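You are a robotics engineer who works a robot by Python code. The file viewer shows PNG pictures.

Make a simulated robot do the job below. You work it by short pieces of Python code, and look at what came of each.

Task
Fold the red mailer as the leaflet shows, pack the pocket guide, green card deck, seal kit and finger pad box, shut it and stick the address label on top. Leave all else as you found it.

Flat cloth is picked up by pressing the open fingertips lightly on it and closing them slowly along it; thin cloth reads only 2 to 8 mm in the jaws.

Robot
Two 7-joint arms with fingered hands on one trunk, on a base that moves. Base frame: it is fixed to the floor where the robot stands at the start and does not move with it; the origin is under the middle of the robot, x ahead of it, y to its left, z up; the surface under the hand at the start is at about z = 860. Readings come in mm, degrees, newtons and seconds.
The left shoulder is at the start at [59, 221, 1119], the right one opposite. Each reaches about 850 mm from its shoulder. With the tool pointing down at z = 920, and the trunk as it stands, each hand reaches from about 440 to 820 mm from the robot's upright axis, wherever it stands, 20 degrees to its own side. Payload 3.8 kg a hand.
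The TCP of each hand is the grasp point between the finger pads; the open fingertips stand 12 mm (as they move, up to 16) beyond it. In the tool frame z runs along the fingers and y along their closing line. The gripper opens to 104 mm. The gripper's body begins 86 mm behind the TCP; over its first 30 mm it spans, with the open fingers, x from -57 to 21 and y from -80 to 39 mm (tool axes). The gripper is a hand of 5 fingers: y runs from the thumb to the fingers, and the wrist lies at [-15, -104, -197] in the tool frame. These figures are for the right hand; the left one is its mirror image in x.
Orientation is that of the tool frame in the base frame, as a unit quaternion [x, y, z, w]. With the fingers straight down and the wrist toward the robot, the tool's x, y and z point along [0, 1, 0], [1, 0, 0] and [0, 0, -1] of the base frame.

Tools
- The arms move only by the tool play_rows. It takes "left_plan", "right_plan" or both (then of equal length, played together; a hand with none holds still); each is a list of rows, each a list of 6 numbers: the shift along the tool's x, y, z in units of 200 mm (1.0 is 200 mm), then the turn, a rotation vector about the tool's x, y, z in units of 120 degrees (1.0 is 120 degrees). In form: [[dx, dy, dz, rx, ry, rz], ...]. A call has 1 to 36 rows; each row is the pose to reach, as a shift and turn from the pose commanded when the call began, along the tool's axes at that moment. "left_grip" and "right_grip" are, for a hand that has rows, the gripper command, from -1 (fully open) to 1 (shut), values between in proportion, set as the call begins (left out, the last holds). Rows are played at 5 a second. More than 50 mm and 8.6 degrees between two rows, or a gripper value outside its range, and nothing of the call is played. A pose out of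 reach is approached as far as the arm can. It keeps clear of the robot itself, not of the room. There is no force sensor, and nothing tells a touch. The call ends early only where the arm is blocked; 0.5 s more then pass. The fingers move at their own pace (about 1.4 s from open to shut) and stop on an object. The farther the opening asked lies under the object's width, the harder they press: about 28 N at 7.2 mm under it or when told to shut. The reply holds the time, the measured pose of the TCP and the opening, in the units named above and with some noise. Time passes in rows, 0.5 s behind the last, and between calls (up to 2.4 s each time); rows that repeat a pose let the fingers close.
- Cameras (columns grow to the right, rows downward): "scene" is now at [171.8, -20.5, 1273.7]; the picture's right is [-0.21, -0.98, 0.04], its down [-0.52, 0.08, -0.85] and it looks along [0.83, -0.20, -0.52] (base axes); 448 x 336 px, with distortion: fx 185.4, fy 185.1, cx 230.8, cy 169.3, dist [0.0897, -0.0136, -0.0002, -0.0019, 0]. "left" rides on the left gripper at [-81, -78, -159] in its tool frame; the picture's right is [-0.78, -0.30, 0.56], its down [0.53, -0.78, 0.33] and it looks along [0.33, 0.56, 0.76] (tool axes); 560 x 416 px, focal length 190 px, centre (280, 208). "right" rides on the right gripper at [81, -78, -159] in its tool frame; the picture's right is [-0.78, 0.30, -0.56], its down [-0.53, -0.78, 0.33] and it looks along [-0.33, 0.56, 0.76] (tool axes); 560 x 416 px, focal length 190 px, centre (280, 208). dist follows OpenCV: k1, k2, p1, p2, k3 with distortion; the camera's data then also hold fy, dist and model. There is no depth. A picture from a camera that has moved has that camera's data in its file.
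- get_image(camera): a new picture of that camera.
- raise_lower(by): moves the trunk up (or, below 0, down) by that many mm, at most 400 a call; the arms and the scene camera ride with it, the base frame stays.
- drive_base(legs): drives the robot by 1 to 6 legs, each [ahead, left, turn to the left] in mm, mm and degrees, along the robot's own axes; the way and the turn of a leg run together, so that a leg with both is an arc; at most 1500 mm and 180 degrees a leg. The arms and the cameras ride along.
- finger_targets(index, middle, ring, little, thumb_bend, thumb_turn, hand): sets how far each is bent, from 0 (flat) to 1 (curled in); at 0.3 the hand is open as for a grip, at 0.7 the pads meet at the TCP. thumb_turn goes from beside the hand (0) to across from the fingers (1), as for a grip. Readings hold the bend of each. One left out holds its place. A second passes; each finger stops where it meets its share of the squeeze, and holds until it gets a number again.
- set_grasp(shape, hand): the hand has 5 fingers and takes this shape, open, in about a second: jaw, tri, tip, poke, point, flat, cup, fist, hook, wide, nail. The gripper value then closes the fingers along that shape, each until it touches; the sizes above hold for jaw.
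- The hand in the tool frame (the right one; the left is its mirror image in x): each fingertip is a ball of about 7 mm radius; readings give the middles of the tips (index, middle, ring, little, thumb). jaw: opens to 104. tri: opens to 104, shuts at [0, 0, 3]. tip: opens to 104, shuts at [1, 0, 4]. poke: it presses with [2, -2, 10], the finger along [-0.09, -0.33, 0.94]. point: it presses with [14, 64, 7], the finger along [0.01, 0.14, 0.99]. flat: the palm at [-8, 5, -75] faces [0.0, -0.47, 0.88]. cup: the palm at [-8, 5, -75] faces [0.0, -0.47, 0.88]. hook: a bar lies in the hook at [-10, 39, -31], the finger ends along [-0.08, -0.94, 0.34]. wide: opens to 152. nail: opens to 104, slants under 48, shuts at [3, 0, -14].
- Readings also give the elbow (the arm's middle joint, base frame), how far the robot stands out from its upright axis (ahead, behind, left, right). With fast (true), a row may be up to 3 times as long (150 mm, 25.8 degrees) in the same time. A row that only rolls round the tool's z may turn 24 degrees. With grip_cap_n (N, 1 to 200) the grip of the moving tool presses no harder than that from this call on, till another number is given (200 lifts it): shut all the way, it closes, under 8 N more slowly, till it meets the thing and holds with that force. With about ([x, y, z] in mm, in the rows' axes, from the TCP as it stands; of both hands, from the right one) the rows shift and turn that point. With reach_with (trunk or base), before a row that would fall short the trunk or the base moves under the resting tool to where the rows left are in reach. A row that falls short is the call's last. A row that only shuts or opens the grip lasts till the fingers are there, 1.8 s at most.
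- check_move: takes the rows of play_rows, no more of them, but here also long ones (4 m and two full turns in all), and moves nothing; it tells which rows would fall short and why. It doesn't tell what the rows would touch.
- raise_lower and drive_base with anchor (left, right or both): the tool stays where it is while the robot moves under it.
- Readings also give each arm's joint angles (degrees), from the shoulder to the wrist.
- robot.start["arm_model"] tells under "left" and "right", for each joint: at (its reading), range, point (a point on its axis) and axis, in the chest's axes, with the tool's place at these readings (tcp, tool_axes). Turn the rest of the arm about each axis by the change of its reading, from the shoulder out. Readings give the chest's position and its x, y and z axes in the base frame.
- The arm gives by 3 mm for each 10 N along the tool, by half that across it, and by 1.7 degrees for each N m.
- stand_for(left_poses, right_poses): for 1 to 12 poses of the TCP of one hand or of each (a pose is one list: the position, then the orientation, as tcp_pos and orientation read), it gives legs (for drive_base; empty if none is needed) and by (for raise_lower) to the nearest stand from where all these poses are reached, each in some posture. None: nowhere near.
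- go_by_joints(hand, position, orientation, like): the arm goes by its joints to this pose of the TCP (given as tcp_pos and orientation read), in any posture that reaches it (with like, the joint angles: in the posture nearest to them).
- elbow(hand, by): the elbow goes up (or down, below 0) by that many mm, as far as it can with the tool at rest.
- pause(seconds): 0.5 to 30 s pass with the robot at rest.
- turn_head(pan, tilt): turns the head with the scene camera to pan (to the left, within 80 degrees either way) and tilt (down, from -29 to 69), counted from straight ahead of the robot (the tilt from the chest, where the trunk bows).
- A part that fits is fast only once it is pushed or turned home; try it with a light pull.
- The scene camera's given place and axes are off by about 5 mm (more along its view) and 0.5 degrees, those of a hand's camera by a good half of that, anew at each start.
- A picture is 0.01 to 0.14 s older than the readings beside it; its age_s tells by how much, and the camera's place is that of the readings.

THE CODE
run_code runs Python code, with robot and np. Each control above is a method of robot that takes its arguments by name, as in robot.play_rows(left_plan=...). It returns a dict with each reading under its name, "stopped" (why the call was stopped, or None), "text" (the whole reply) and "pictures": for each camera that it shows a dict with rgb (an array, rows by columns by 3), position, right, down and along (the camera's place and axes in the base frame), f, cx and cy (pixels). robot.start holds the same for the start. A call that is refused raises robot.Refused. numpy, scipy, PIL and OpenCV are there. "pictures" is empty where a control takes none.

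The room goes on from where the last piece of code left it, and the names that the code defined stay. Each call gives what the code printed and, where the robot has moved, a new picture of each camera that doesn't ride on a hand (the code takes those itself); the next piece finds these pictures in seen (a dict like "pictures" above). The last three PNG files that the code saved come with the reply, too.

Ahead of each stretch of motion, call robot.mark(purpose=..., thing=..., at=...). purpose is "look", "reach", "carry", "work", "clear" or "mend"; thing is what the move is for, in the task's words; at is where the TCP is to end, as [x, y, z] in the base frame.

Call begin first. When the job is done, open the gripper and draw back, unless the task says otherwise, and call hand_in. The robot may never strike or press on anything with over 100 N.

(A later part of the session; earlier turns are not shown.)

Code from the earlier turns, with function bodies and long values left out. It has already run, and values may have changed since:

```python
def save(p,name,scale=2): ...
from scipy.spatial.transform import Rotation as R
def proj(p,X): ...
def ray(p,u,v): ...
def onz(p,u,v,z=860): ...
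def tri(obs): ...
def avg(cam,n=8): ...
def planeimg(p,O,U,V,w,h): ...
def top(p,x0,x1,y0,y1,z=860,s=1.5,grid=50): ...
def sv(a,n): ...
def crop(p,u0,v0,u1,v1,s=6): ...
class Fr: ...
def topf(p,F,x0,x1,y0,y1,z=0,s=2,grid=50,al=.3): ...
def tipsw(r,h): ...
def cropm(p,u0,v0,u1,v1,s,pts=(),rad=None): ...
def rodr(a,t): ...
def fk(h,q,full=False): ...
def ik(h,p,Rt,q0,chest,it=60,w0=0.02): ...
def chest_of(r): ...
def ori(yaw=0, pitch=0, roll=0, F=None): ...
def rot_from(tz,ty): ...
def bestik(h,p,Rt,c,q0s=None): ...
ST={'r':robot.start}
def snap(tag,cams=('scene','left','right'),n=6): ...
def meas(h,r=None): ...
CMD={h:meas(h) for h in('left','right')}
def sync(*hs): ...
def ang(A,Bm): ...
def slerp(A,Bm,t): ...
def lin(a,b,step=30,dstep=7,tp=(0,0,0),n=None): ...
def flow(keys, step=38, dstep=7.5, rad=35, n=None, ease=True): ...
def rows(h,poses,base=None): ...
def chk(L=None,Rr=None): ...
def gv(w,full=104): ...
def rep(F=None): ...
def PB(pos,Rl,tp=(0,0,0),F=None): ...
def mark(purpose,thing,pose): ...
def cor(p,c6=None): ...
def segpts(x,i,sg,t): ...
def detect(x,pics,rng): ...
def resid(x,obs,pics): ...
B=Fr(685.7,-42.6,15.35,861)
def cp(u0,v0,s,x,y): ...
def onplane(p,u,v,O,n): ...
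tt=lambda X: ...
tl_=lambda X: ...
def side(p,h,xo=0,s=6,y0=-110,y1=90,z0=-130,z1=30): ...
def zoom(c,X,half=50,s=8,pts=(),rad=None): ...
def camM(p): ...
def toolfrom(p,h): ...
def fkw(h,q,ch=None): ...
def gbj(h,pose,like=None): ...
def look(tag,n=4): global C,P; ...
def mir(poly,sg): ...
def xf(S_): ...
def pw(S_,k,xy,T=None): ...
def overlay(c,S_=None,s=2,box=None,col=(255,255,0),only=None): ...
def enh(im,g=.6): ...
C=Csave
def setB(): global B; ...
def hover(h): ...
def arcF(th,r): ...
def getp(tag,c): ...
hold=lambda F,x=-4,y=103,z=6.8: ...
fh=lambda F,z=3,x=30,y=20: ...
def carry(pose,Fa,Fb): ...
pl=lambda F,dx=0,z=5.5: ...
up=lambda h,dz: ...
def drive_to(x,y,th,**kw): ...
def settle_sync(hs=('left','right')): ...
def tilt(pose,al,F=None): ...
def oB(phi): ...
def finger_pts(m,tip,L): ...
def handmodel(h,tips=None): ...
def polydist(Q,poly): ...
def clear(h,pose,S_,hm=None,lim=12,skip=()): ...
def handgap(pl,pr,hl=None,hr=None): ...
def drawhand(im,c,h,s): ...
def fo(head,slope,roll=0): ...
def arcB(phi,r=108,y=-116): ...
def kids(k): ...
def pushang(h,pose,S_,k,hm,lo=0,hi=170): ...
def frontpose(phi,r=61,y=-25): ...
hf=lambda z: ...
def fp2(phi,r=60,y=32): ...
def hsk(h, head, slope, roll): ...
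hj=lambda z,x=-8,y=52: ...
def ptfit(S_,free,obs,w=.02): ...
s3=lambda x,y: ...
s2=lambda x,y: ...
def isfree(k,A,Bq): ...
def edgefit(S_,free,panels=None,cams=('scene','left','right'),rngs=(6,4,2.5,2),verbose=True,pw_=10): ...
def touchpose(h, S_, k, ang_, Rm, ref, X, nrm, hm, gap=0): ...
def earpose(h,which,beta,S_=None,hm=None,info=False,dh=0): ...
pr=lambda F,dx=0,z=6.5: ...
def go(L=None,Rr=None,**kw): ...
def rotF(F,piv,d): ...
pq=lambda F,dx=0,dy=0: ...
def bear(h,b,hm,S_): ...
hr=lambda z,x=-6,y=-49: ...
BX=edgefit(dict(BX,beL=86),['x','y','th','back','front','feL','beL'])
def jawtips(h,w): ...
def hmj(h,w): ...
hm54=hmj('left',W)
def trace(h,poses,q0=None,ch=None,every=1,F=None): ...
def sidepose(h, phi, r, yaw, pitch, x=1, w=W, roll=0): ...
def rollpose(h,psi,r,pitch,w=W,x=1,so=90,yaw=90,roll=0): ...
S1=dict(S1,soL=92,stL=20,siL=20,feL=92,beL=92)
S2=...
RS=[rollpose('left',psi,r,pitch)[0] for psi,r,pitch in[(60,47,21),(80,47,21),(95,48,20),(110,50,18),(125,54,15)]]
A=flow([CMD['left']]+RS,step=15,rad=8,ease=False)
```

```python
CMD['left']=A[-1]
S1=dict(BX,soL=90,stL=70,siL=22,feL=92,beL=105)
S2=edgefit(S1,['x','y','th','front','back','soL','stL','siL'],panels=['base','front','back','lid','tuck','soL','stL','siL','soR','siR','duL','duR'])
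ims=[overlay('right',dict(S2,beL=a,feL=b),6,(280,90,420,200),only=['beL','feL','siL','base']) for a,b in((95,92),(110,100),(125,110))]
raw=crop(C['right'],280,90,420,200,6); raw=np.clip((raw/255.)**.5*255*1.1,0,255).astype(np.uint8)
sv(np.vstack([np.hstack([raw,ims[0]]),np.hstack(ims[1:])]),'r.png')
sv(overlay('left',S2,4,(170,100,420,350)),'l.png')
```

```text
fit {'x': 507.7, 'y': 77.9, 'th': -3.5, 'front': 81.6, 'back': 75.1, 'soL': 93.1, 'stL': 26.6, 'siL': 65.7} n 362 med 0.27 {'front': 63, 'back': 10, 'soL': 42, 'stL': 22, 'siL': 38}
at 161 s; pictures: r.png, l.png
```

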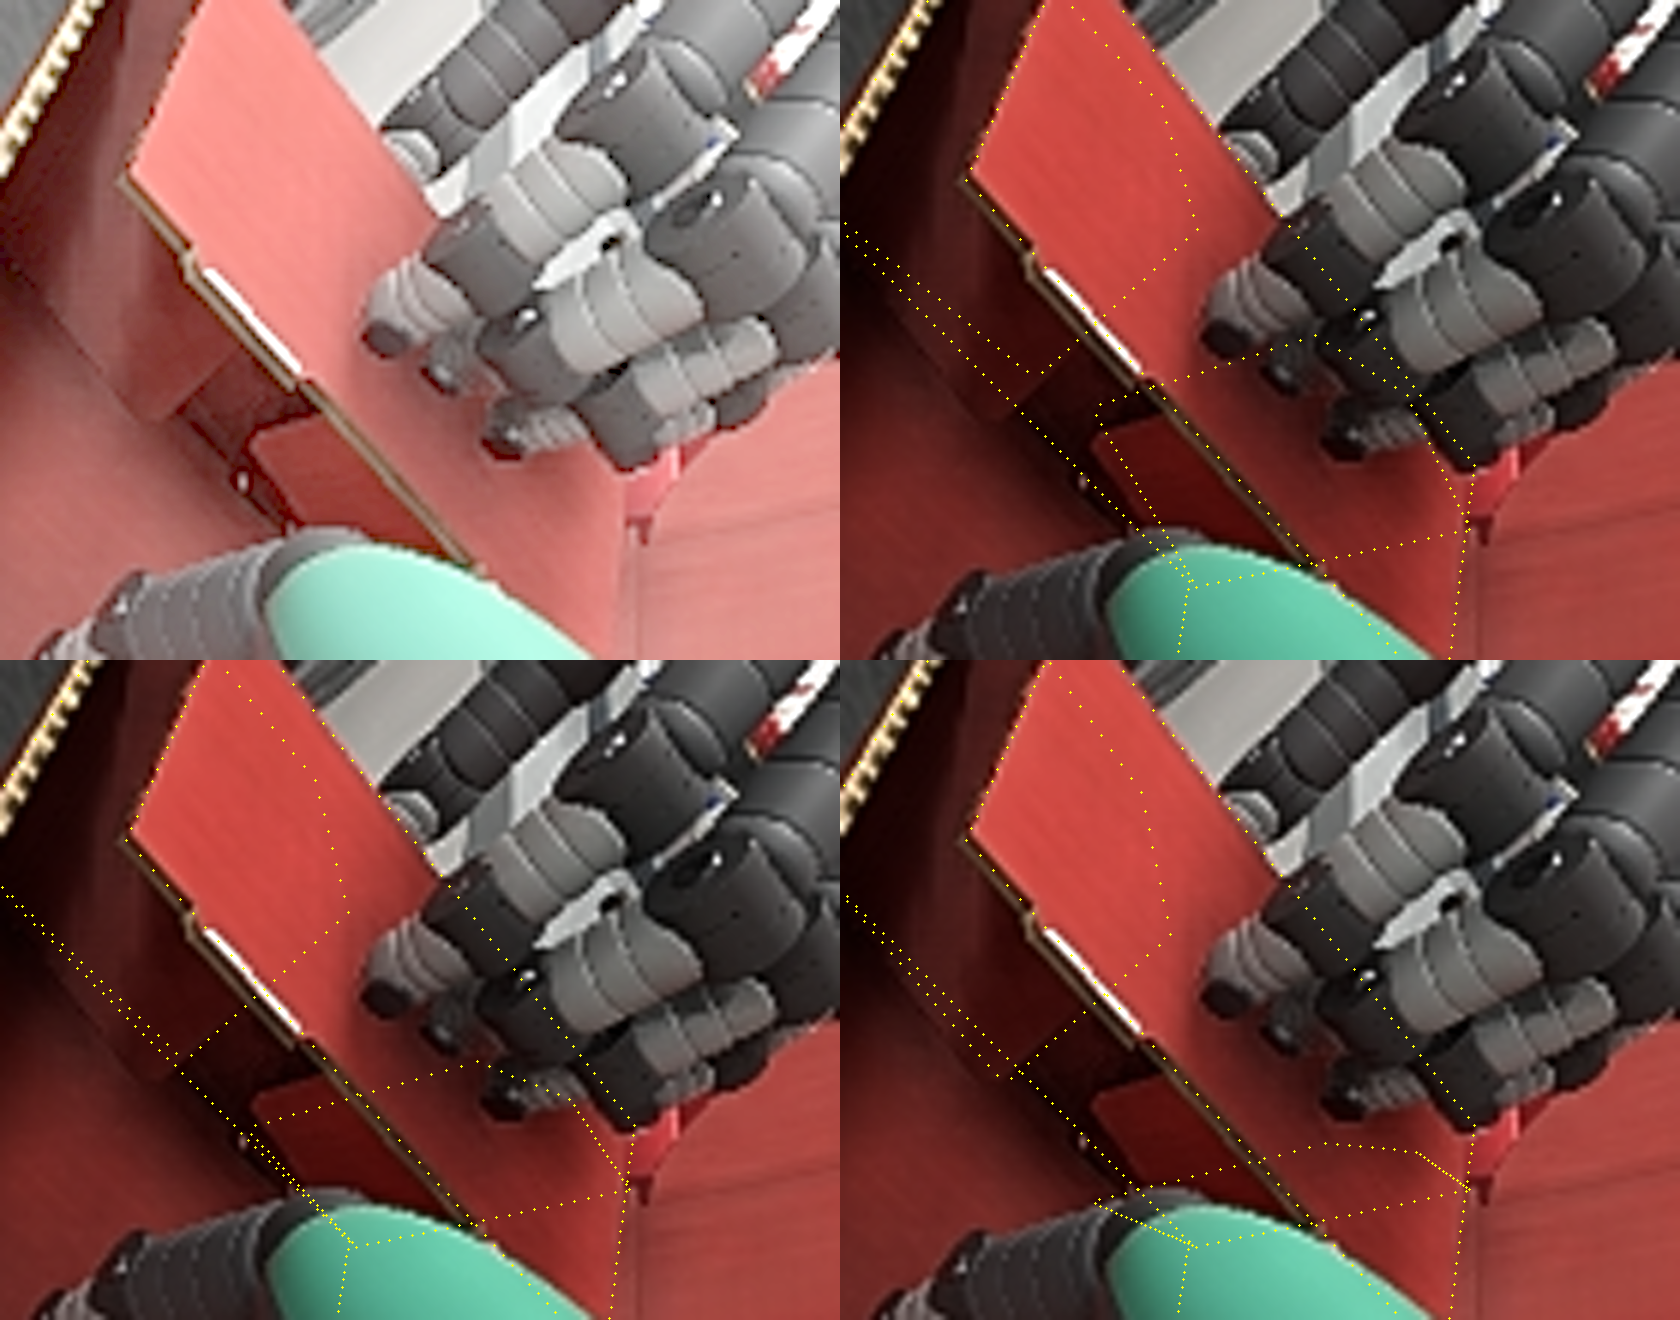

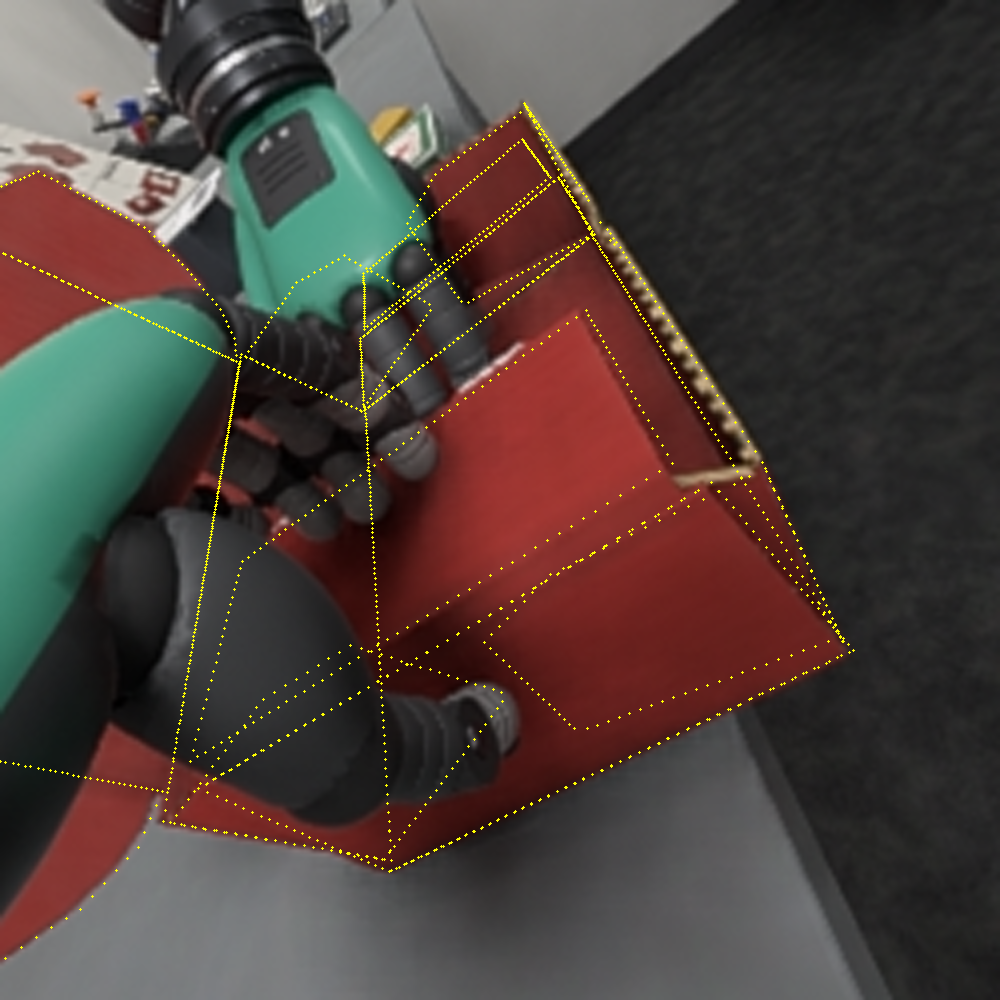

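```python
pe=rollpose('left',72,47,21)[0]; print(B.l(pe[0]))
mark('mend','left inner panel of the mailer',pe)
r=go(flow([CMD['left'],RS[2],pe],step=16,rad=8,ease=False))
look('l_ease')
S1=dict(BX,soL=90,stL=40,siL=32,feL=97,beL=98,back=73)
S2=edgefit(S1,['x','y','th','front','back','soL','stL','siL'],panels=['base','front','back','lid','tuck','soL','stL','siL','soR','siR','duL','duR'])
sv(overlay('right',S2,5,(250,20,470,220)),'r.png'); sv(overlay('scene',S2,5,(120,50,340,240)),'s.png')
```

```text
[-10.2 107.3  97.9]
left tcp [-11.7 107.6 100.5] err [-1.4  0.3  2.6] ang 0.4 w 54.2 q [ 58  46 -35  97 110 -77 -54] el [-271.  416.  132.]
    tips [[-17.5, 74.0, 109.1], [0.0, 76.8, 108.7], [15.3, 74.5, 113.4], [30.9, 77.5, 125.5], [-11.8, 139.0, 85.2]] bend [0.49, 0.51, 0.49, 0.49, 0.49, 1.0]
right tcp [ -9.6 -46.9  13.8] err [-1.9  1.2  6.3] ang 0.1 w 81.7 q [ 60  32 -47  99  80 -79 -43] el [-245. -363.  108.]
    tips [[-15.4, 0.8, 9.2], [1.8, 1.1, 10.7], [18.4, 2.6, 16.9], [31.9, 2.6, 33.1], [-8.4, -95.8, 10.7]] bend [0.38, 0.38, 0.38, 0.38, 0.39, 0.99]
t 163.4 stopped None chest [15.7, 104.5, 1125.1]
fit {'x': 506.3, 'y': 77.6, 'th': -3.2, 'front': 82.7, 'back': 74.4, 'soL': 80.5, 'stL': 48.0, 'siL': 36.5} n 342 med 0.27 {'front': 48, 'back': 3, 'soL': 45, 'stL': 22, 'siL': 38}
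at 163 s; pictures: scene, r.png, s.png
```

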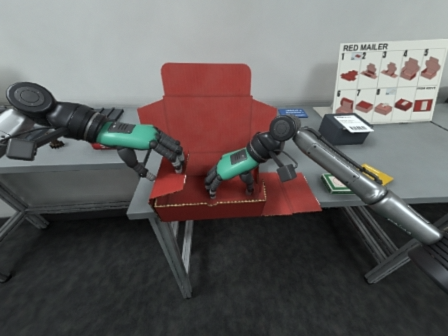

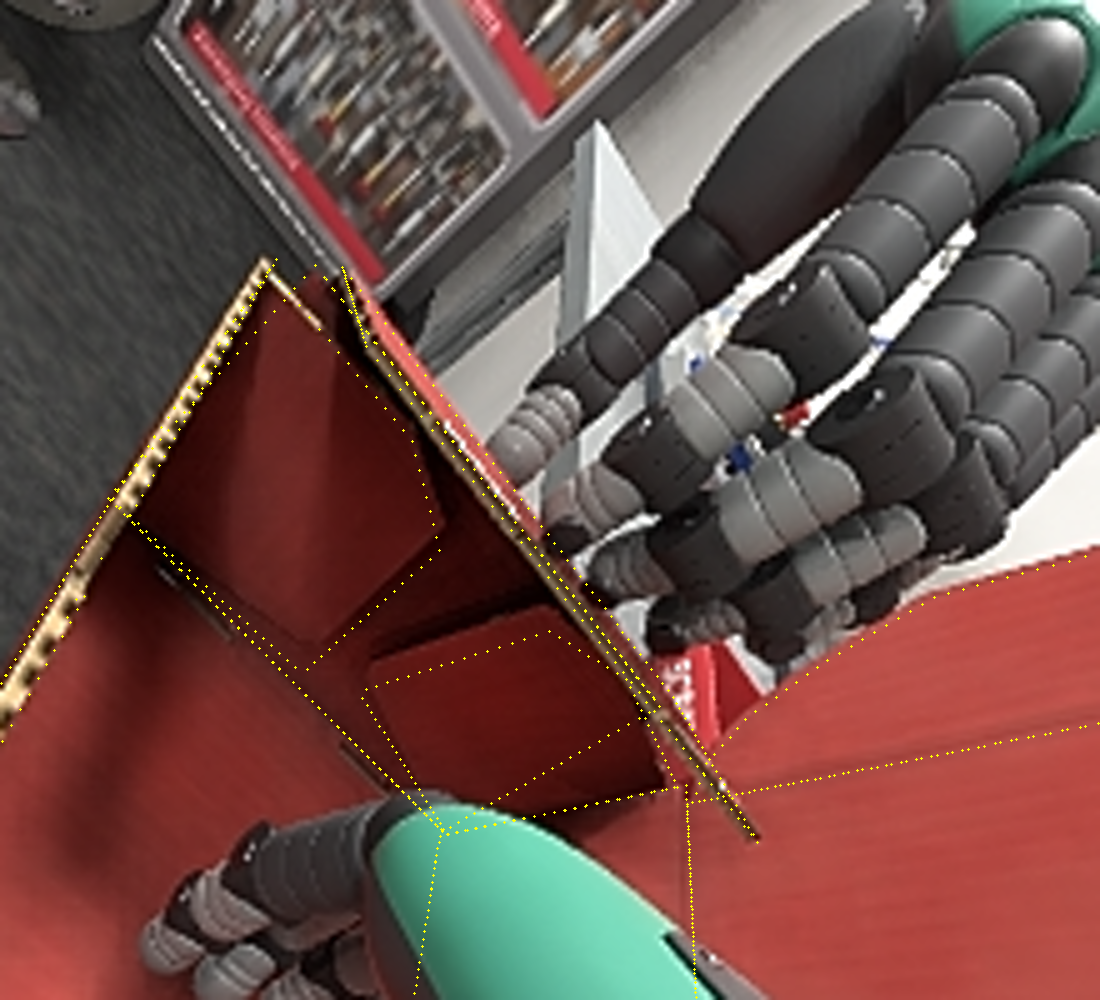

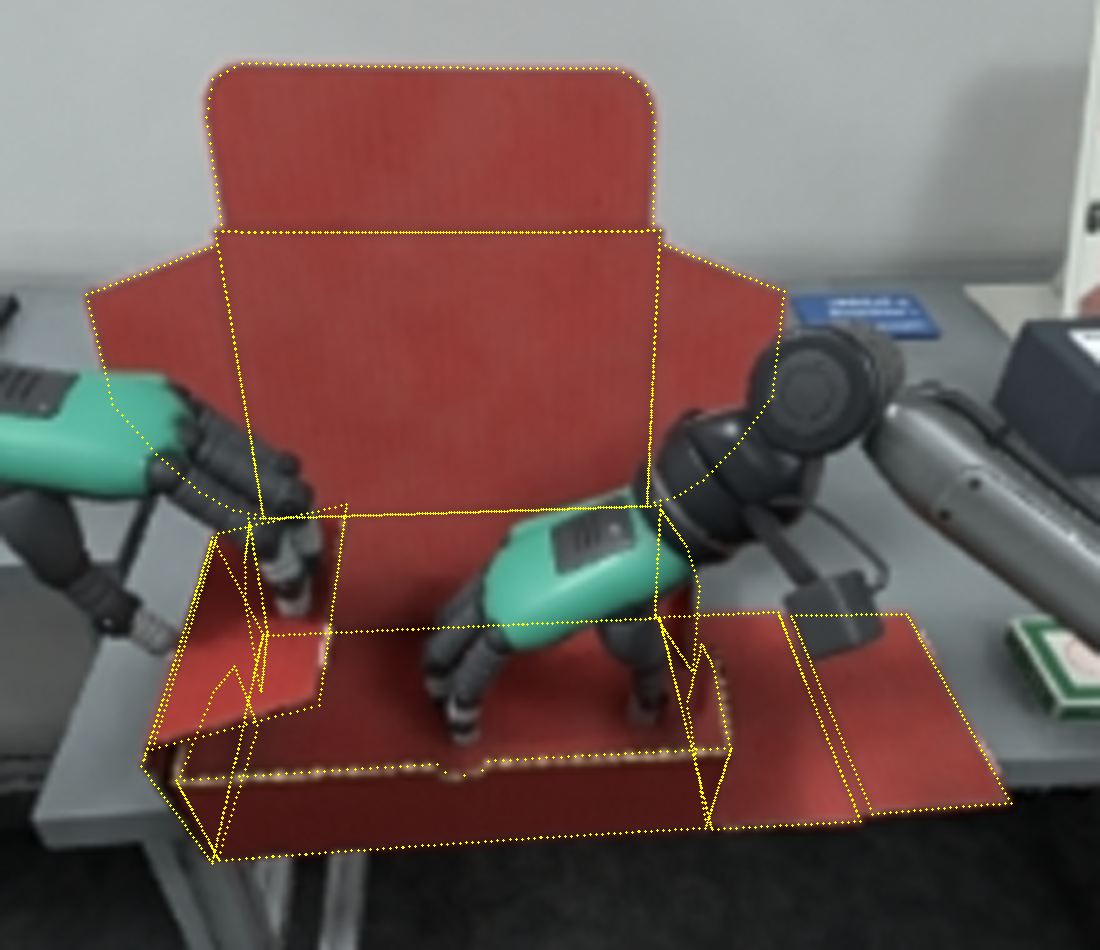

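```python
BX.update({k:S2[k] for k in('x','y','th','front','back','soL','stL','siL')}); BX.update(feL=88,beL=88); setB()
def earhold(back,ear,d=52,hh=45,lean=15,lift=0,S_=None,h='right'):
    # jaw pose pinching the back ear: d from the wall, hh up the wall; hand leans toward the robot by 'lean' against the wall
    S_=dict(S_ or BX,back=back,beR=ear); T=xf(S_)['beR']
    X=pw(S_,'beR',np.array([76.5+hh,-117.5-d,-1.5]))
    Rm=B.R@R.from_euler('y',90-back-lean,degrees=True).as_matrix()@R.from_euler('z',90-ear,degrees=True).as_matrix()@ori(90,2,0)
    return (X+Rm@[0,0,-lift],Rm),S_
for back,ear,w,lift in((74,84,44,45),(74,84,44,0),(74,84,3,0),(82,86,3,0),(91,88,3,0)):
    ps,S_=earhold(back,ear,lift=lift)
    print(back,B.l(ps[0]).round(1),'y',(B.R.T@ps[1][:,1]).round(2),'z',(B.R.T@ps[1][:,2]).round(2),clear('right',ps,S_,hmj('right',w),25),handgap(meas('left'),ps,hm54,hmj('right',w)))
    print('   ear normal',(B.R.T@xf(S_)['beR'][0][:,2]).round(2))
pre,_=earhold(74,84,lift=45); pin,_=earhold(74,84)
k1=(CMD['right'][0]+B.d([5,-6,88]),CMD['right'][1])
R1=flow([CMD['right'],k1,pre],step=30,rad=20)
for p in R1: print(B.l(p[0]).round(),clear('right',p,BX,hmj('right',82),12),clear('right',p,BX,hmj('right',44),12),handgap(meas('left'),p,hm54,hmj('right',82)))
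trace('right',R1+[pin,earhold(91,88)[0]],every=2); chk(None,R1+[pin,earhold(91,88)[0]])
```

```text
74 [  40.2 -126.   104.3] y [-0.1  1.   0. ] z [-0.  0. -1.] {'lid': ('little3', 22)} ('ring2', 'middle1', 130)
   ear normal [-0.1  1.   0. ]
74 [  39.2 -124.4   59.3] y [-0.1  1.   0. ] z [-0.  0. -1.] {'back': ('little3', 11), 'lid': ('little3', 11), 'beR': ('thumb2', 19), 'duR': ('little3', 19)} ('middle2', 'middle1', 132)
   ear normal [-0.1  1.   0. ]
74 [  39.2 -124.4   59.3] y [-0.1  1.   0. ] z [-0.  0. -1.] {'back': ('little3', 8), 'lid': ('little3', 10), 'beR': ('index3', 0), 'duR': ('little3', 11)} ('middle2', 'middle1', 147)
   ear normal [-0.1  1.   0. ]
82 [  31.4 -122.6   53.6] y [-0.1  1.   0. ] z [ 0.1  0.  -1. ] {'back': ('little3', 8), 'lid': ('little3', 10), 'beR': ('index3', 0), 'duR': ('little3', 10)} ('middle2', 'middle1', 143)
   ear normal [-0.1  1.   0. ]
91 [  23.7 -120.8   45.9] y [-0.  1.  0.] z [ 0.3  0.  -1. ] {'back': ('little3', 8), 'lid': ('little3', 9), 'feR': ('thumb2', 20), 'beR': ('index3', 0), 'duR': ('little3', 10)} ('middle2', 'middle1', 140)
   ear normal [-0.  1. -0.]
[ -6. -49.  19.] {'base': ('thumb3', 6), 'table': ('thumb3', 8)} {'base': ('thumb3', 6), 'table': ('index3', 8)} ('middle3', 'middle1', 65)
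[ -5. -51.  40.] {} {} ('middle3', 'middle1', 55)
[ -4. -52.  65.] {} {} ('middle2', 'middle1', 45)
[ -1. -57.  89.] {} {} ('middle2', 'middle1', 47)
[ 11. -77.  98.] {} {} ('middle2', 'middle1', 68)
[ 24. -98. 101.] {} {'beR': ('thumb3', 12)} ('middle2', 'middle1', 92)
[  34. -116.  103.] {} {} ('ring2', 'middle1', 112)
[  40. -126.  104.] {} {} ('ring2', 'middle1', 123)
0 [ -6. -49.  19.] [ 64  34 -51  98  83 -77 -42] e 0.0 el [-241. -371.  125.]
2 [ -4. -52.  65.] [ 73  37 -55  98  90 -77 -40] e 0.0 el [-228. -381.  162.]
4 [ 11. -77.  98.] [ 81  38 -58  91  99 -80 -45] e 0.0 el [-221. -386.  193.]
6 [  34. -116.  103.] [ 85  38 -60  79 107 -86 -56] e 0.0 el [-215. -383.  209.]
8 [  39. -124.   59.] [ 82  38 -63  76 107 -84 -61] e 0.0 el [-218. -384.  195.]
9 [  24. -121.   46.] [ 74  50 -61 100  96 -65 -57] e 0.0 el [-266. -433.  181.]
CHECK every row is in reach
right fingertips at the last pose, as now bent (base frame): [[518.0, 4.0, 903.0], [534.0, 4.0, 907.0], [548.0, 5.0, 916.0], [560.0, 5.0, 934.0], [523.0, -93.0, 903.0]]
at 163 s; pictures: scene
```

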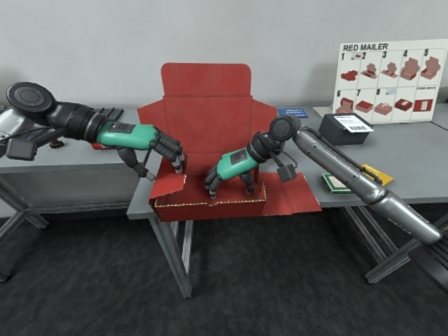

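```python
pre,_=earhold(74,84,d=55,lift=45); pin,_=earhold(74,84,d=55)
R1=flow([CMD['right'],k1,pre],step=30,rad=20)
mark('reach','back right ear of the mailer',pin)
r=go(None,R1,rg=gv(44))
look('r_ear')
S2=edgefit(BX,['x','y','th','front','back','soL','stL','siL','beR','feR'])
sv(overlay('right',S2,4,(180,130,440,380)),'r.png'); sv(overlay('scene',S2,5,(120,50,340,240)),'s.png')
```

```text
left tcp [ -8.4 106.1  98.3] err [ 1.  -0.9  0.4] ang 0.3 w 53.7 q [ 58  46 -35  97 110 -77 -54] el [-270.  416.  132.]
    tips [[-14.4, 72.5, 106.9], [2.3, 72.7, 105.8], [18.5, 72.9, 111.1], [34.2, 75.9, 123.2], [-8.4, 137.5, 82.9]] bend [0.49, 0.49, 0.49, 0.49, 0.49, 1.0]
right tcp [  37.3 -126.   105.2] err [-0.   0.3  0.1] ang 0.4 w 43.7 q [ 74  30 -40  77  94 -98 -56] el [-209. -356.  164.]
    tips [[28.8, -99.1, 101.5], [45.1, -95.4, 102.2], [61.1, -93.7, 106.9], [76.0, -89.9, 117.4], [42.0, -155.7, 100.8]] bend [0.54, 0.53, 0.53, 0.53, 0.53, 1.0]
t 165.4 stopped None chest [17.8, 103.7, 1125.5]
fit {'x': 505.8, 'y': 77.4, 'th': -3.3, 'front': 81.1, 'back': 74.9, 'soL': 82.5, 'stL': 31.9, 'siL': 53.0, 'beR': 87.9, 'feR': 86.3} n 549 med 0.36 {'front': 75, 'back': 8, 'soL': 47, 'stL': 25, 'siL': 58, 'feR': 32, 'beR': 24}
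at 165 s; pictures: scene, r.png, s.png
```

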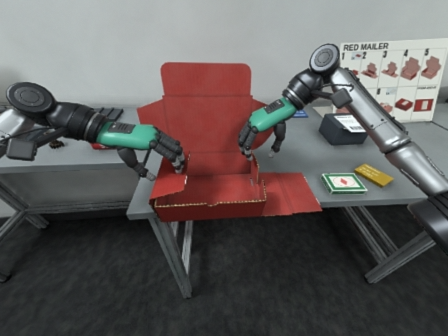

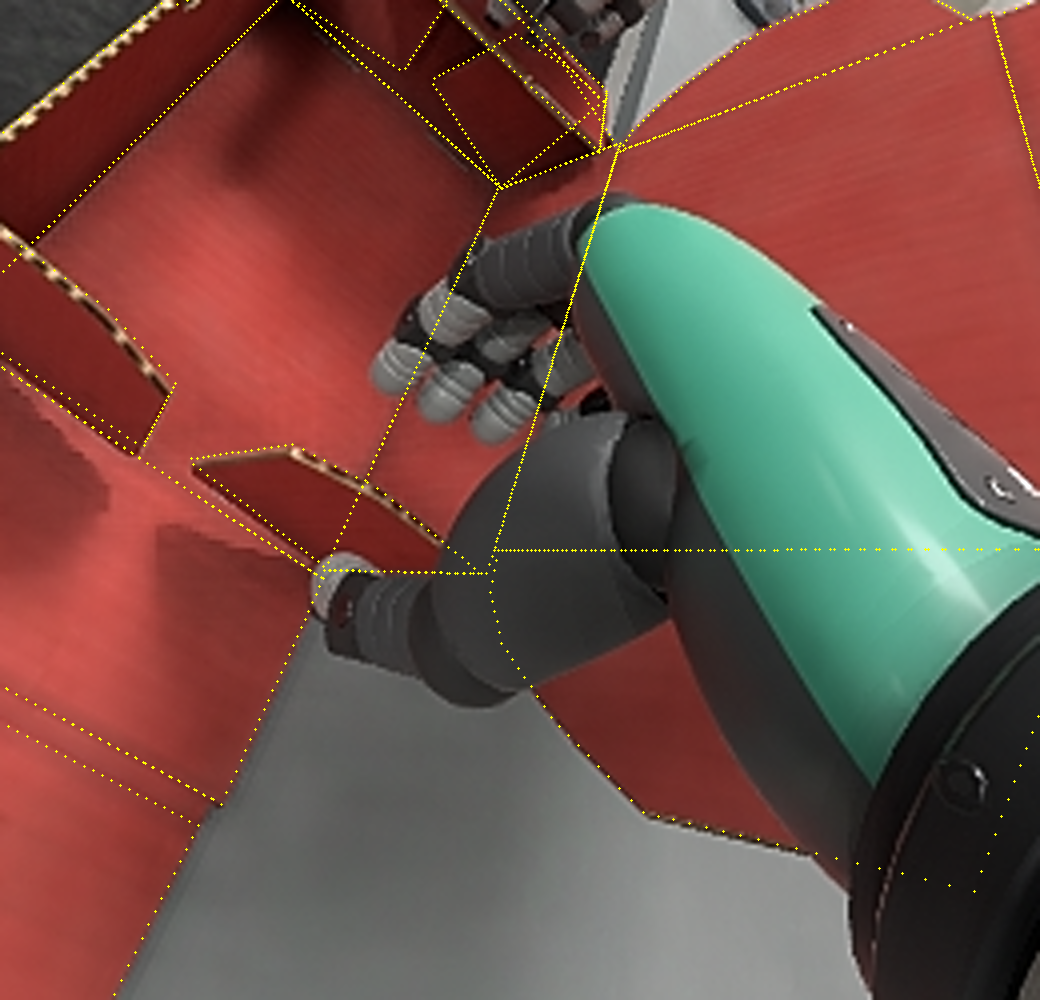

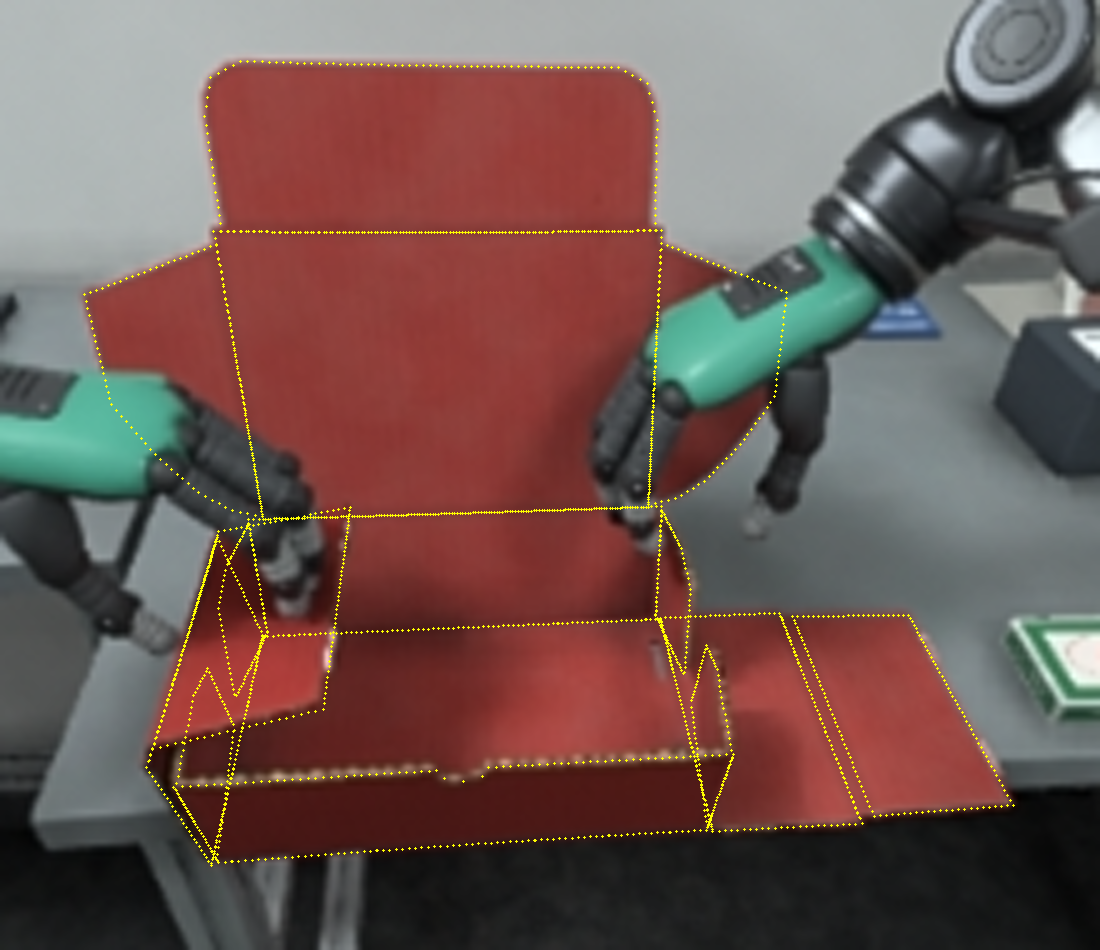

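```python
BX.update({k:S2[k] for k in('x','y','th','front','back','soL','beR','feR')}); setB()
pin,_=earhold(74.8,86.5,d=55)
r=go(None,flow([CMD['right'],pin],step=22),quiet=True)
r=go(None,[pin],rg=1,quiet=True); print(r['right_grip_width'])
U=[earhold(b,e,d=55)[0] for b,e in((78,87),(82,87.5),(86,88),(89,88.5),(90.5,89))]
mark('work','back wall of the mailer',U[-1])
r=go(None,U)
look('r_upr')
S2=edgefit(dict(BX,back=89,beR=89),['x','y','th','front','back','lid','soL','stL','siL','feR'])
sv(overlay('right',S2,3,(150,30,500,380)),'r.png'); sv(overlay('scene',S2,5,(120,30,340,240)),'s.png')
```

```text
0.1
left tcp [ -8.2 106.3  98.2] err [ 0.8 -0.9  0.3] ang 0.3 w 54.7 q [ 58  46 -35  97 110 -77 -54] el [-270.  416.  132.]
    tips [[-14.2, 72.6, 106.8], [2.0, 73.0, 107.8], [18.7, 73.1, 111.0], [34.3, 76.1, 123.1], [-8.4, 137.7, 82.8]] bend [0.49, 0.49, 0.49, 0.49, 0.49, 1.0]
right tcp [  20.7 -118.6   46.3] err [-0.4  1.3 -0. ] ang 0.3 w 0.1 q [ 58  42 -39 102  84 -78 -55] el [-272. -408.  124.]
    tips [[15.6, -114.7, 40.9], [32.4, -116.6, 45.3], [46.4, -116.9, 54.1], [57.8, -117.7, 70.0], [18.8, -126.6, 43.6]] bend [0.71, 0.71, 0.72, 0.72, 0.68, 1.0]
t 171.5 stopped None chest [16.7, 104.9, 1124.2]
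fit {'x': 506.6, 'y': 68.7, 'th': -4.5, 'front': 81.2, 'back': 90.2, 'lid': -0.2, 'soL': 80.1, 'stL': 30.5, 'siL': 54.4, 'feR': 86.6} n 432 med 0.38 {'front': 64, 'back': 2, 'lid': 7, 'soL': 45, 'stL': 26, 'siL': 27, 'feR': 30}
at 172 s; pictures: scene, r.png, s.png
```

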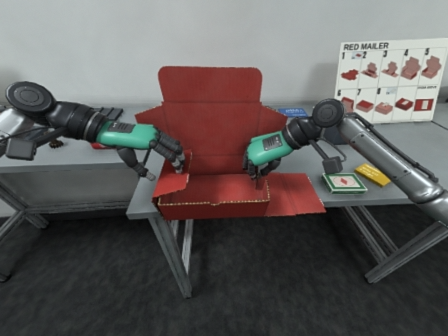

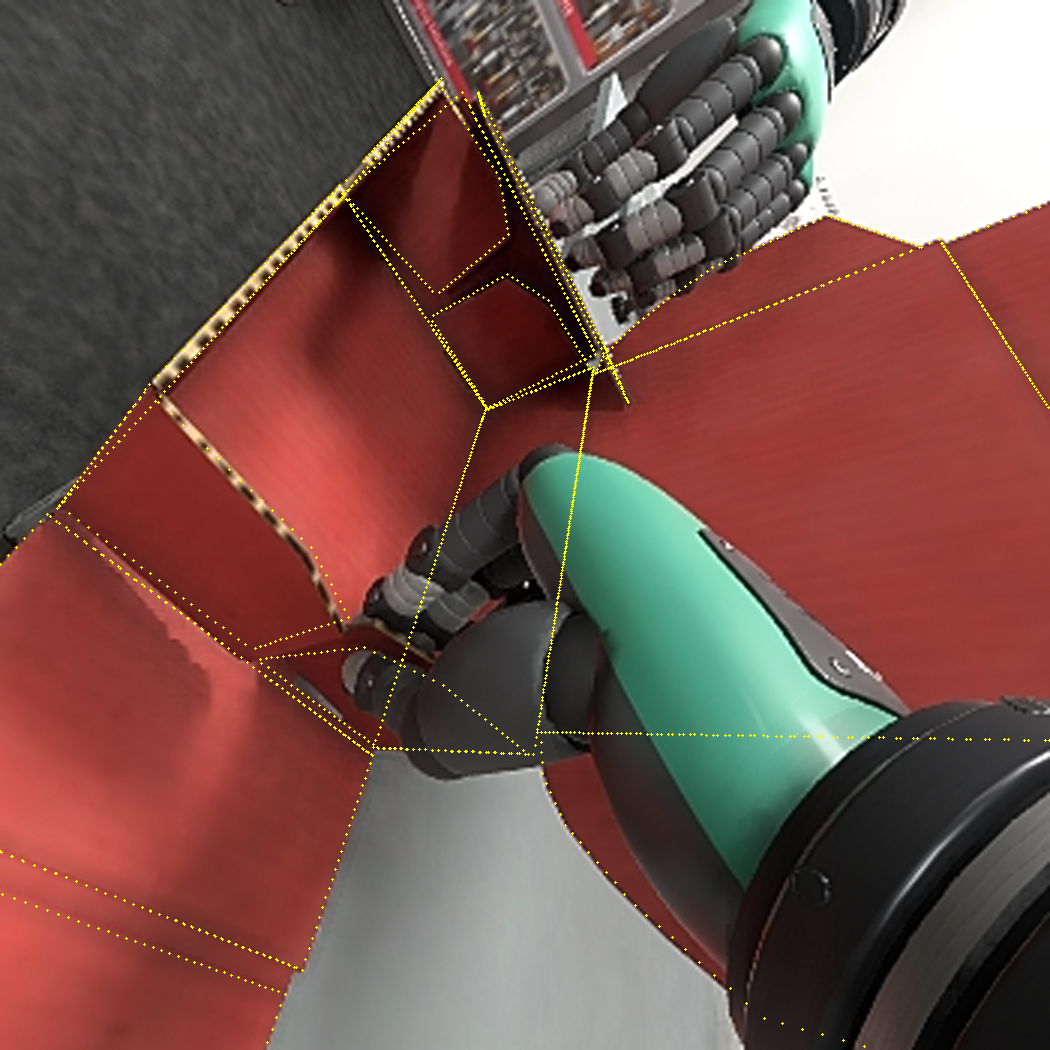

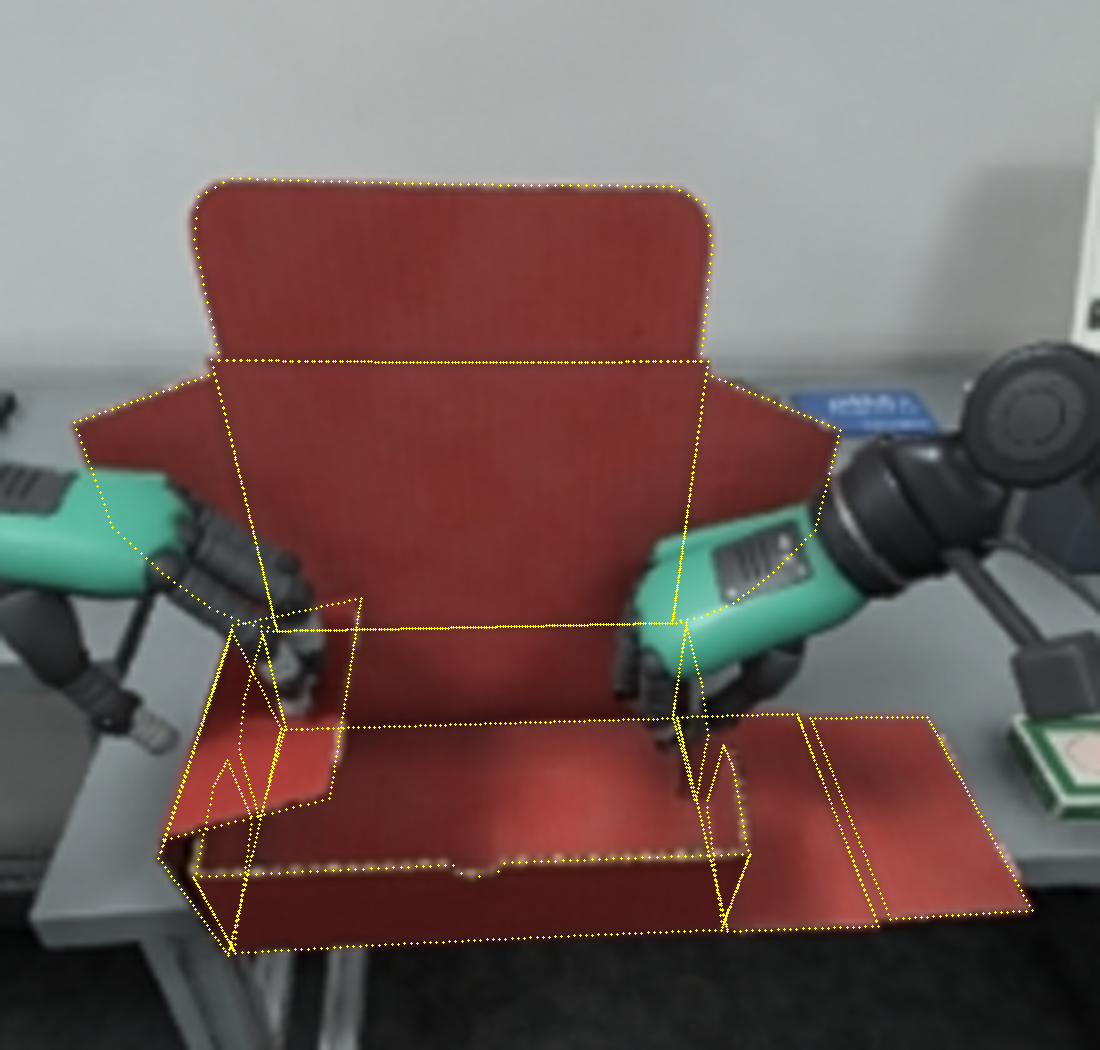

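```python
BX.update({k:S2[k] for k in('x','y','th','front','back','soL','feR')}); BX['beR']=102; setB()
print(B.l(CMD['left'][0]))
RS=[rollpose('left',psi,r,pitch,so=89)[0] for psi,r,pitch in[(82,43,21),(95,46,20),(107,48,18.5)]]
print([B.l(p[0]).round().tolist() for p in RS])
mark('work','left inner panel of the mailer',RS[-1])
r=go(RS)
look('l_roll2')
S2=edgefit(dict(BX,soL=88,stL=55,siL=52),['x','y','th','front','back','soL','stL','siL'])
sv(overlay('right',S2,5,(230,30,430,200)),'r.png'); sv(overlay('scene',S2,5,(120,30,340,240)),'s.png');sv(overlay('left',S2,4,(170,100,420,350)),'l.png')
```

```text
[-12.7 115.7  97.9]
[[-10.0, 109.0, 90.0], [-10.0, 103.0, 81.0], [-10.0, 101.0, 70.0]]
left tcp [-11.  101.3  70.8] err [-0.8  0.5  0.6] ang 0.2 w 53.8 q [ 58  44 -38  96 107 -77 -54] el [-273.  410.  126.]
    tips [[-16.9, 67.3, 78.0], [0.1, 66.8, 77.8], [15.9, 67.6, 82.2], [31.6, 70.1, 94.3], [-11.2, 133.3, 56.8]] bend [0.5, 0.48, 0.49, 0.49, 0.49, 1.0]
right tcp [  21.5 -109.5   46.2] err [-0.6  1.3 -0.1] ang 0.3 w 0.1 q [ 58  42 -39 102  84 -78 -55] el [-264. -404.  122.]
    tips [[16.4, -105.7, 40.8], [33.2, -107.3, 45.2], [46.6, -106.4, 55.3], [58.7, -107.9, 69.9], [22.2, -117.4, 43.8]] bend [0.71, 0.71, 0.72, 0.72, 0.68, 1.0]
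t 172.6 stopped None chest [16.5, 104.8, 1124.2]
fit {'x': 505.7, 'y': 68.8, 'th': -4.2, 'front': 81.5, 'back': 89.6, 'soL': 88.3, 'stL': 35.0, 'siL': 74.0} n 439 med 0.45 {'front': 73, 'back': 1, 'soL': 49, 'stL': 19, 'siL': 30}
at 173 s; pictures: scene, r.png, s.png, l.png
```

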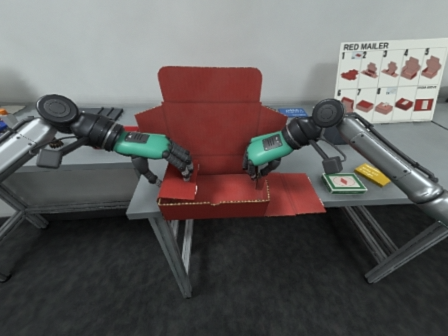

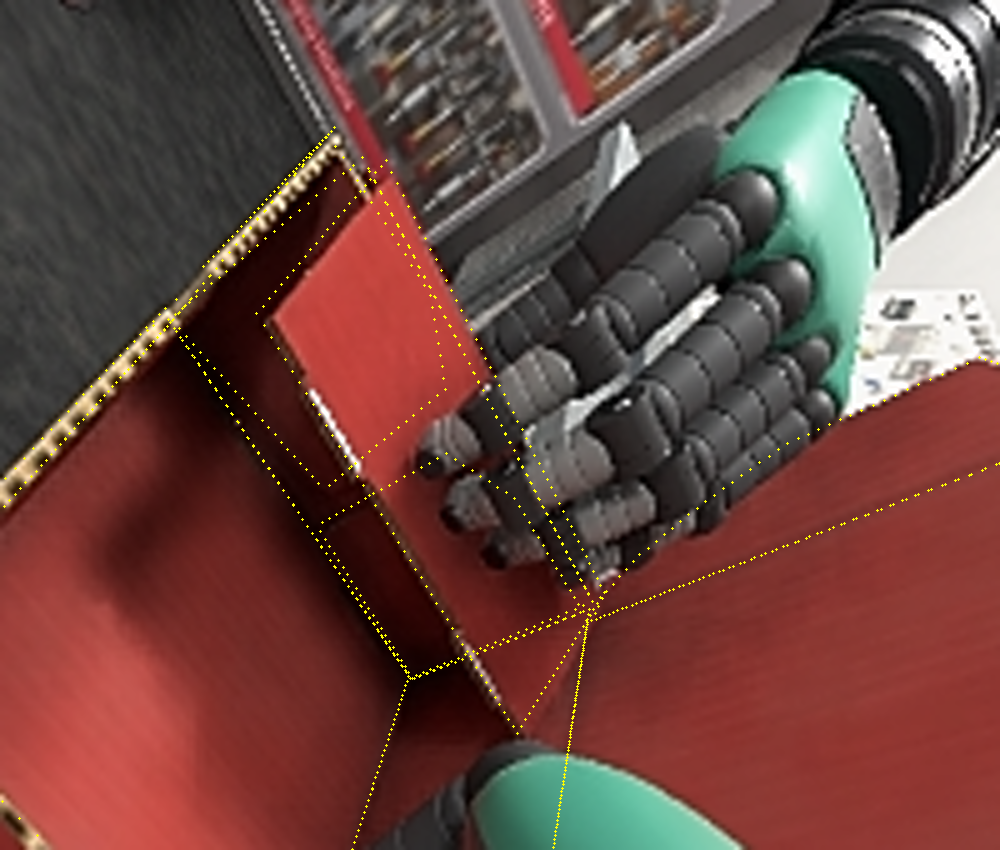

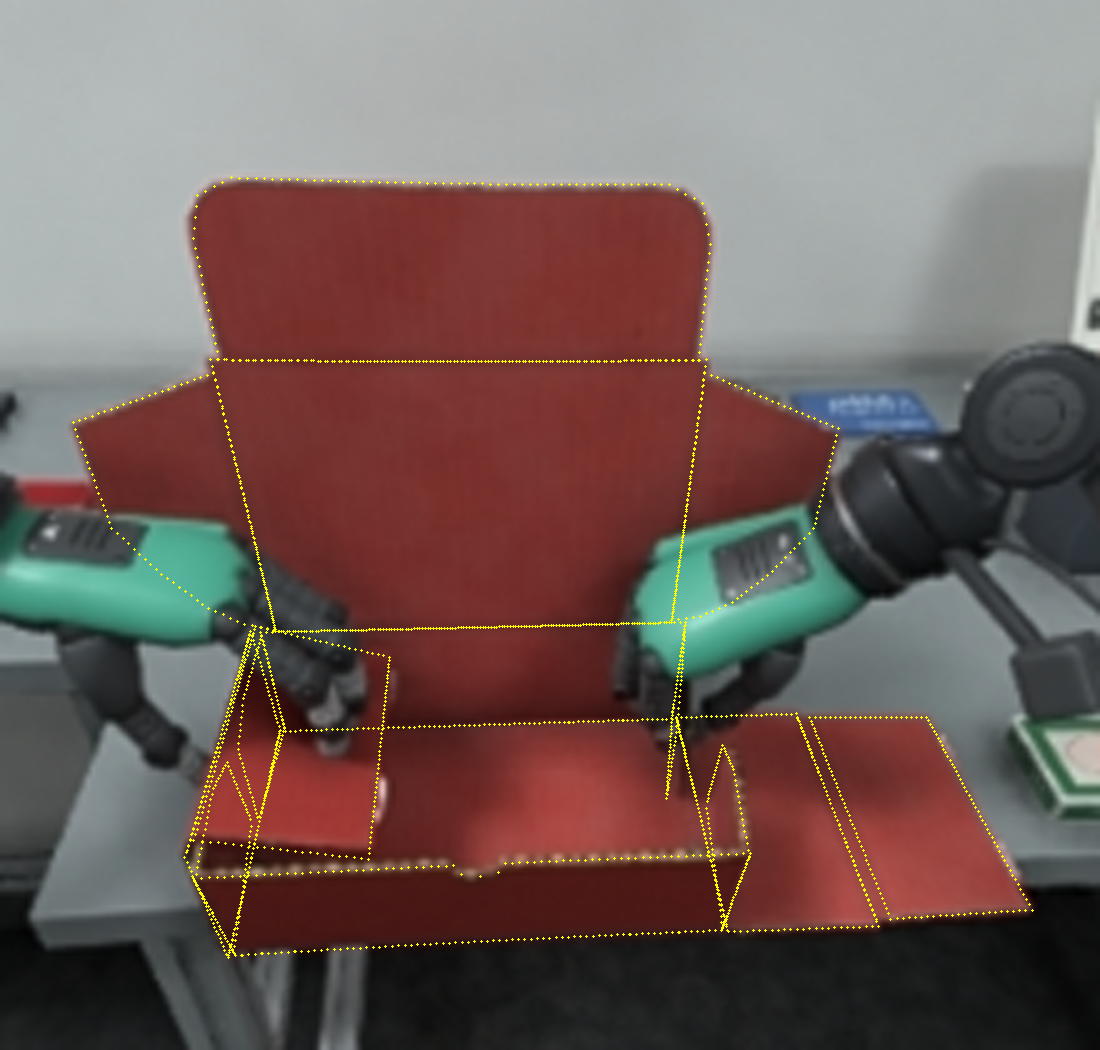

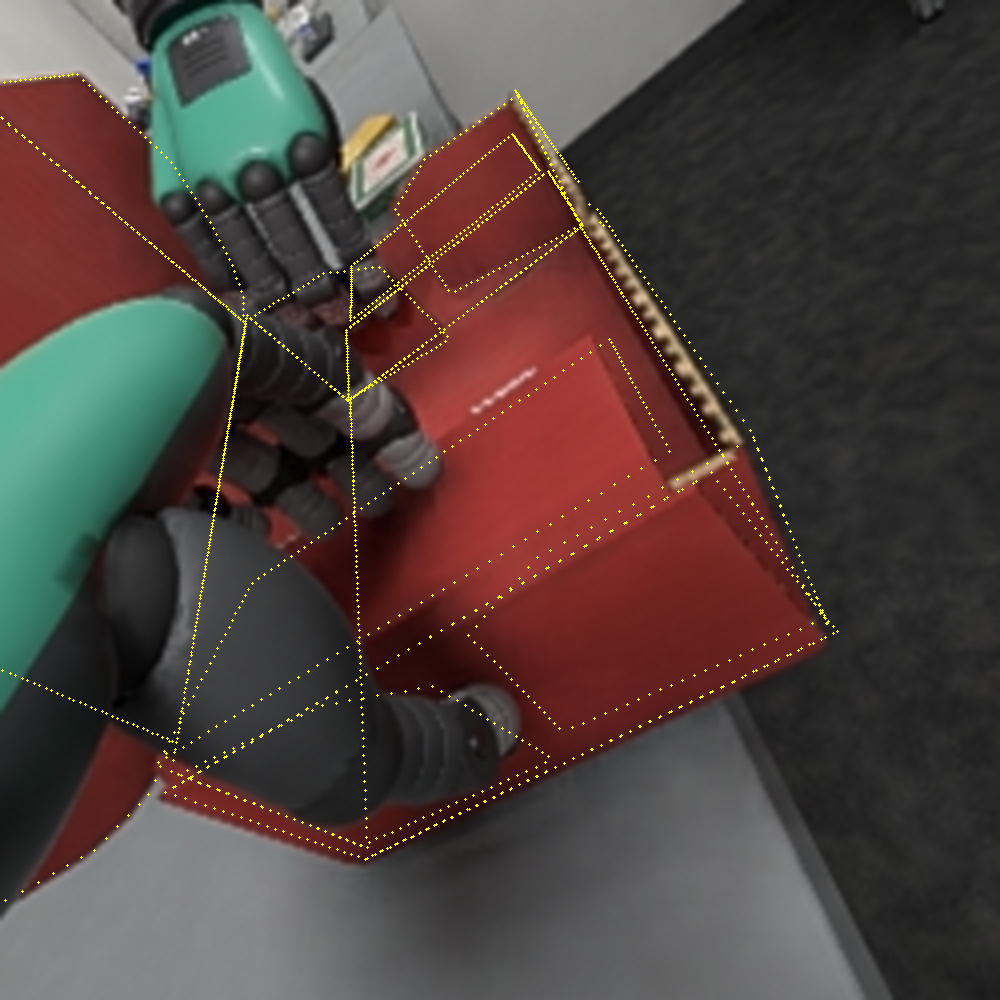

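```python
BX.update(x=506.4,y=68.8,th=-4.4,back=90); setB()
def err(h): return (meas(h)[0]-CMD[h][0])@B.R
RS=[rollpose('left',psi,r,pitch,so=90)[0] for psi,r,pitch in[(116,51,17),(125,54,15),(133,57,13.5),(140,60,12)]]
mark('work','left inner panel of the mailer',RS[-1])
r=go(RS[:2],quiet=True); print(err('left'),r['left_bend'])
if err('left')[2]<4: r=go(RS[2:])
look('l_roll3')
S2=edgefit(dict(BX,soL=89,stL=70,siL=70),['x','y','th','front','back','soL','stL','siL'])
sv(overlay('right',S2,5,(230,30,430,200)),'r.png'); sv(overlay('scene',S2,5,(120,30,340,240)),'s.png');sv(overlay('left',S2,4,(170,100,420,350)),'l.png')
```

```text
[1.5 2.  0.9] [0.5, 0.5, 0.49, 0.49, 0.49, 1.0]
left tcp [ -9.4 101.9  38.4] err [0.6 0.2 1.6] ang 0.1 w 54.1 q [ 59  44 -43  96 102 -77 -53] el [-267.  411.  127.]
    tips [[-15.3, 67.3, 41.6], [1.7, 67.9, 42.3], [17.6, 67.2, 45.7], [33.3, 68.2, 58.1], [-9.7, 135.3, 28.2]] bend [0.49, 0.49, 0.49, 0.49, 0.49, 1.0]
right tcp [  21.4 -109.9   46.2] err [-0.7  1.1 -0.1] ang 0.1 w 0.1 q [ 58  42 -39 102  84 -78 -55] el [-264. -402.  122.]
    tips [[16.3, -106.1, 40.8], [33.1, -107.7, 45.2], [47.0, -106.7, 53.5], [58.6, -108.4, 69.9], [22.1, -117.8, 43.8]] bend [0.71, 0.71, 0.71, 0.72, 0.68, 1.0]
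t 174.3 stopped None chest [16.6, 104.7, 1124.0]
fit {'x': 506.6, 'y': 69.1, 'th': -4.5, 'front': 81.5, 'back': 90.1, 'soL': 89.3, 'stL': 48.4, 'siL': 100.1} n 384 med 0.39 {'front': 64, 'back': 1, 'soL': 33, 'stL': 11, 'siL': 20}
at 174 s; pictures: scene, r.png, s.png, l.png
```

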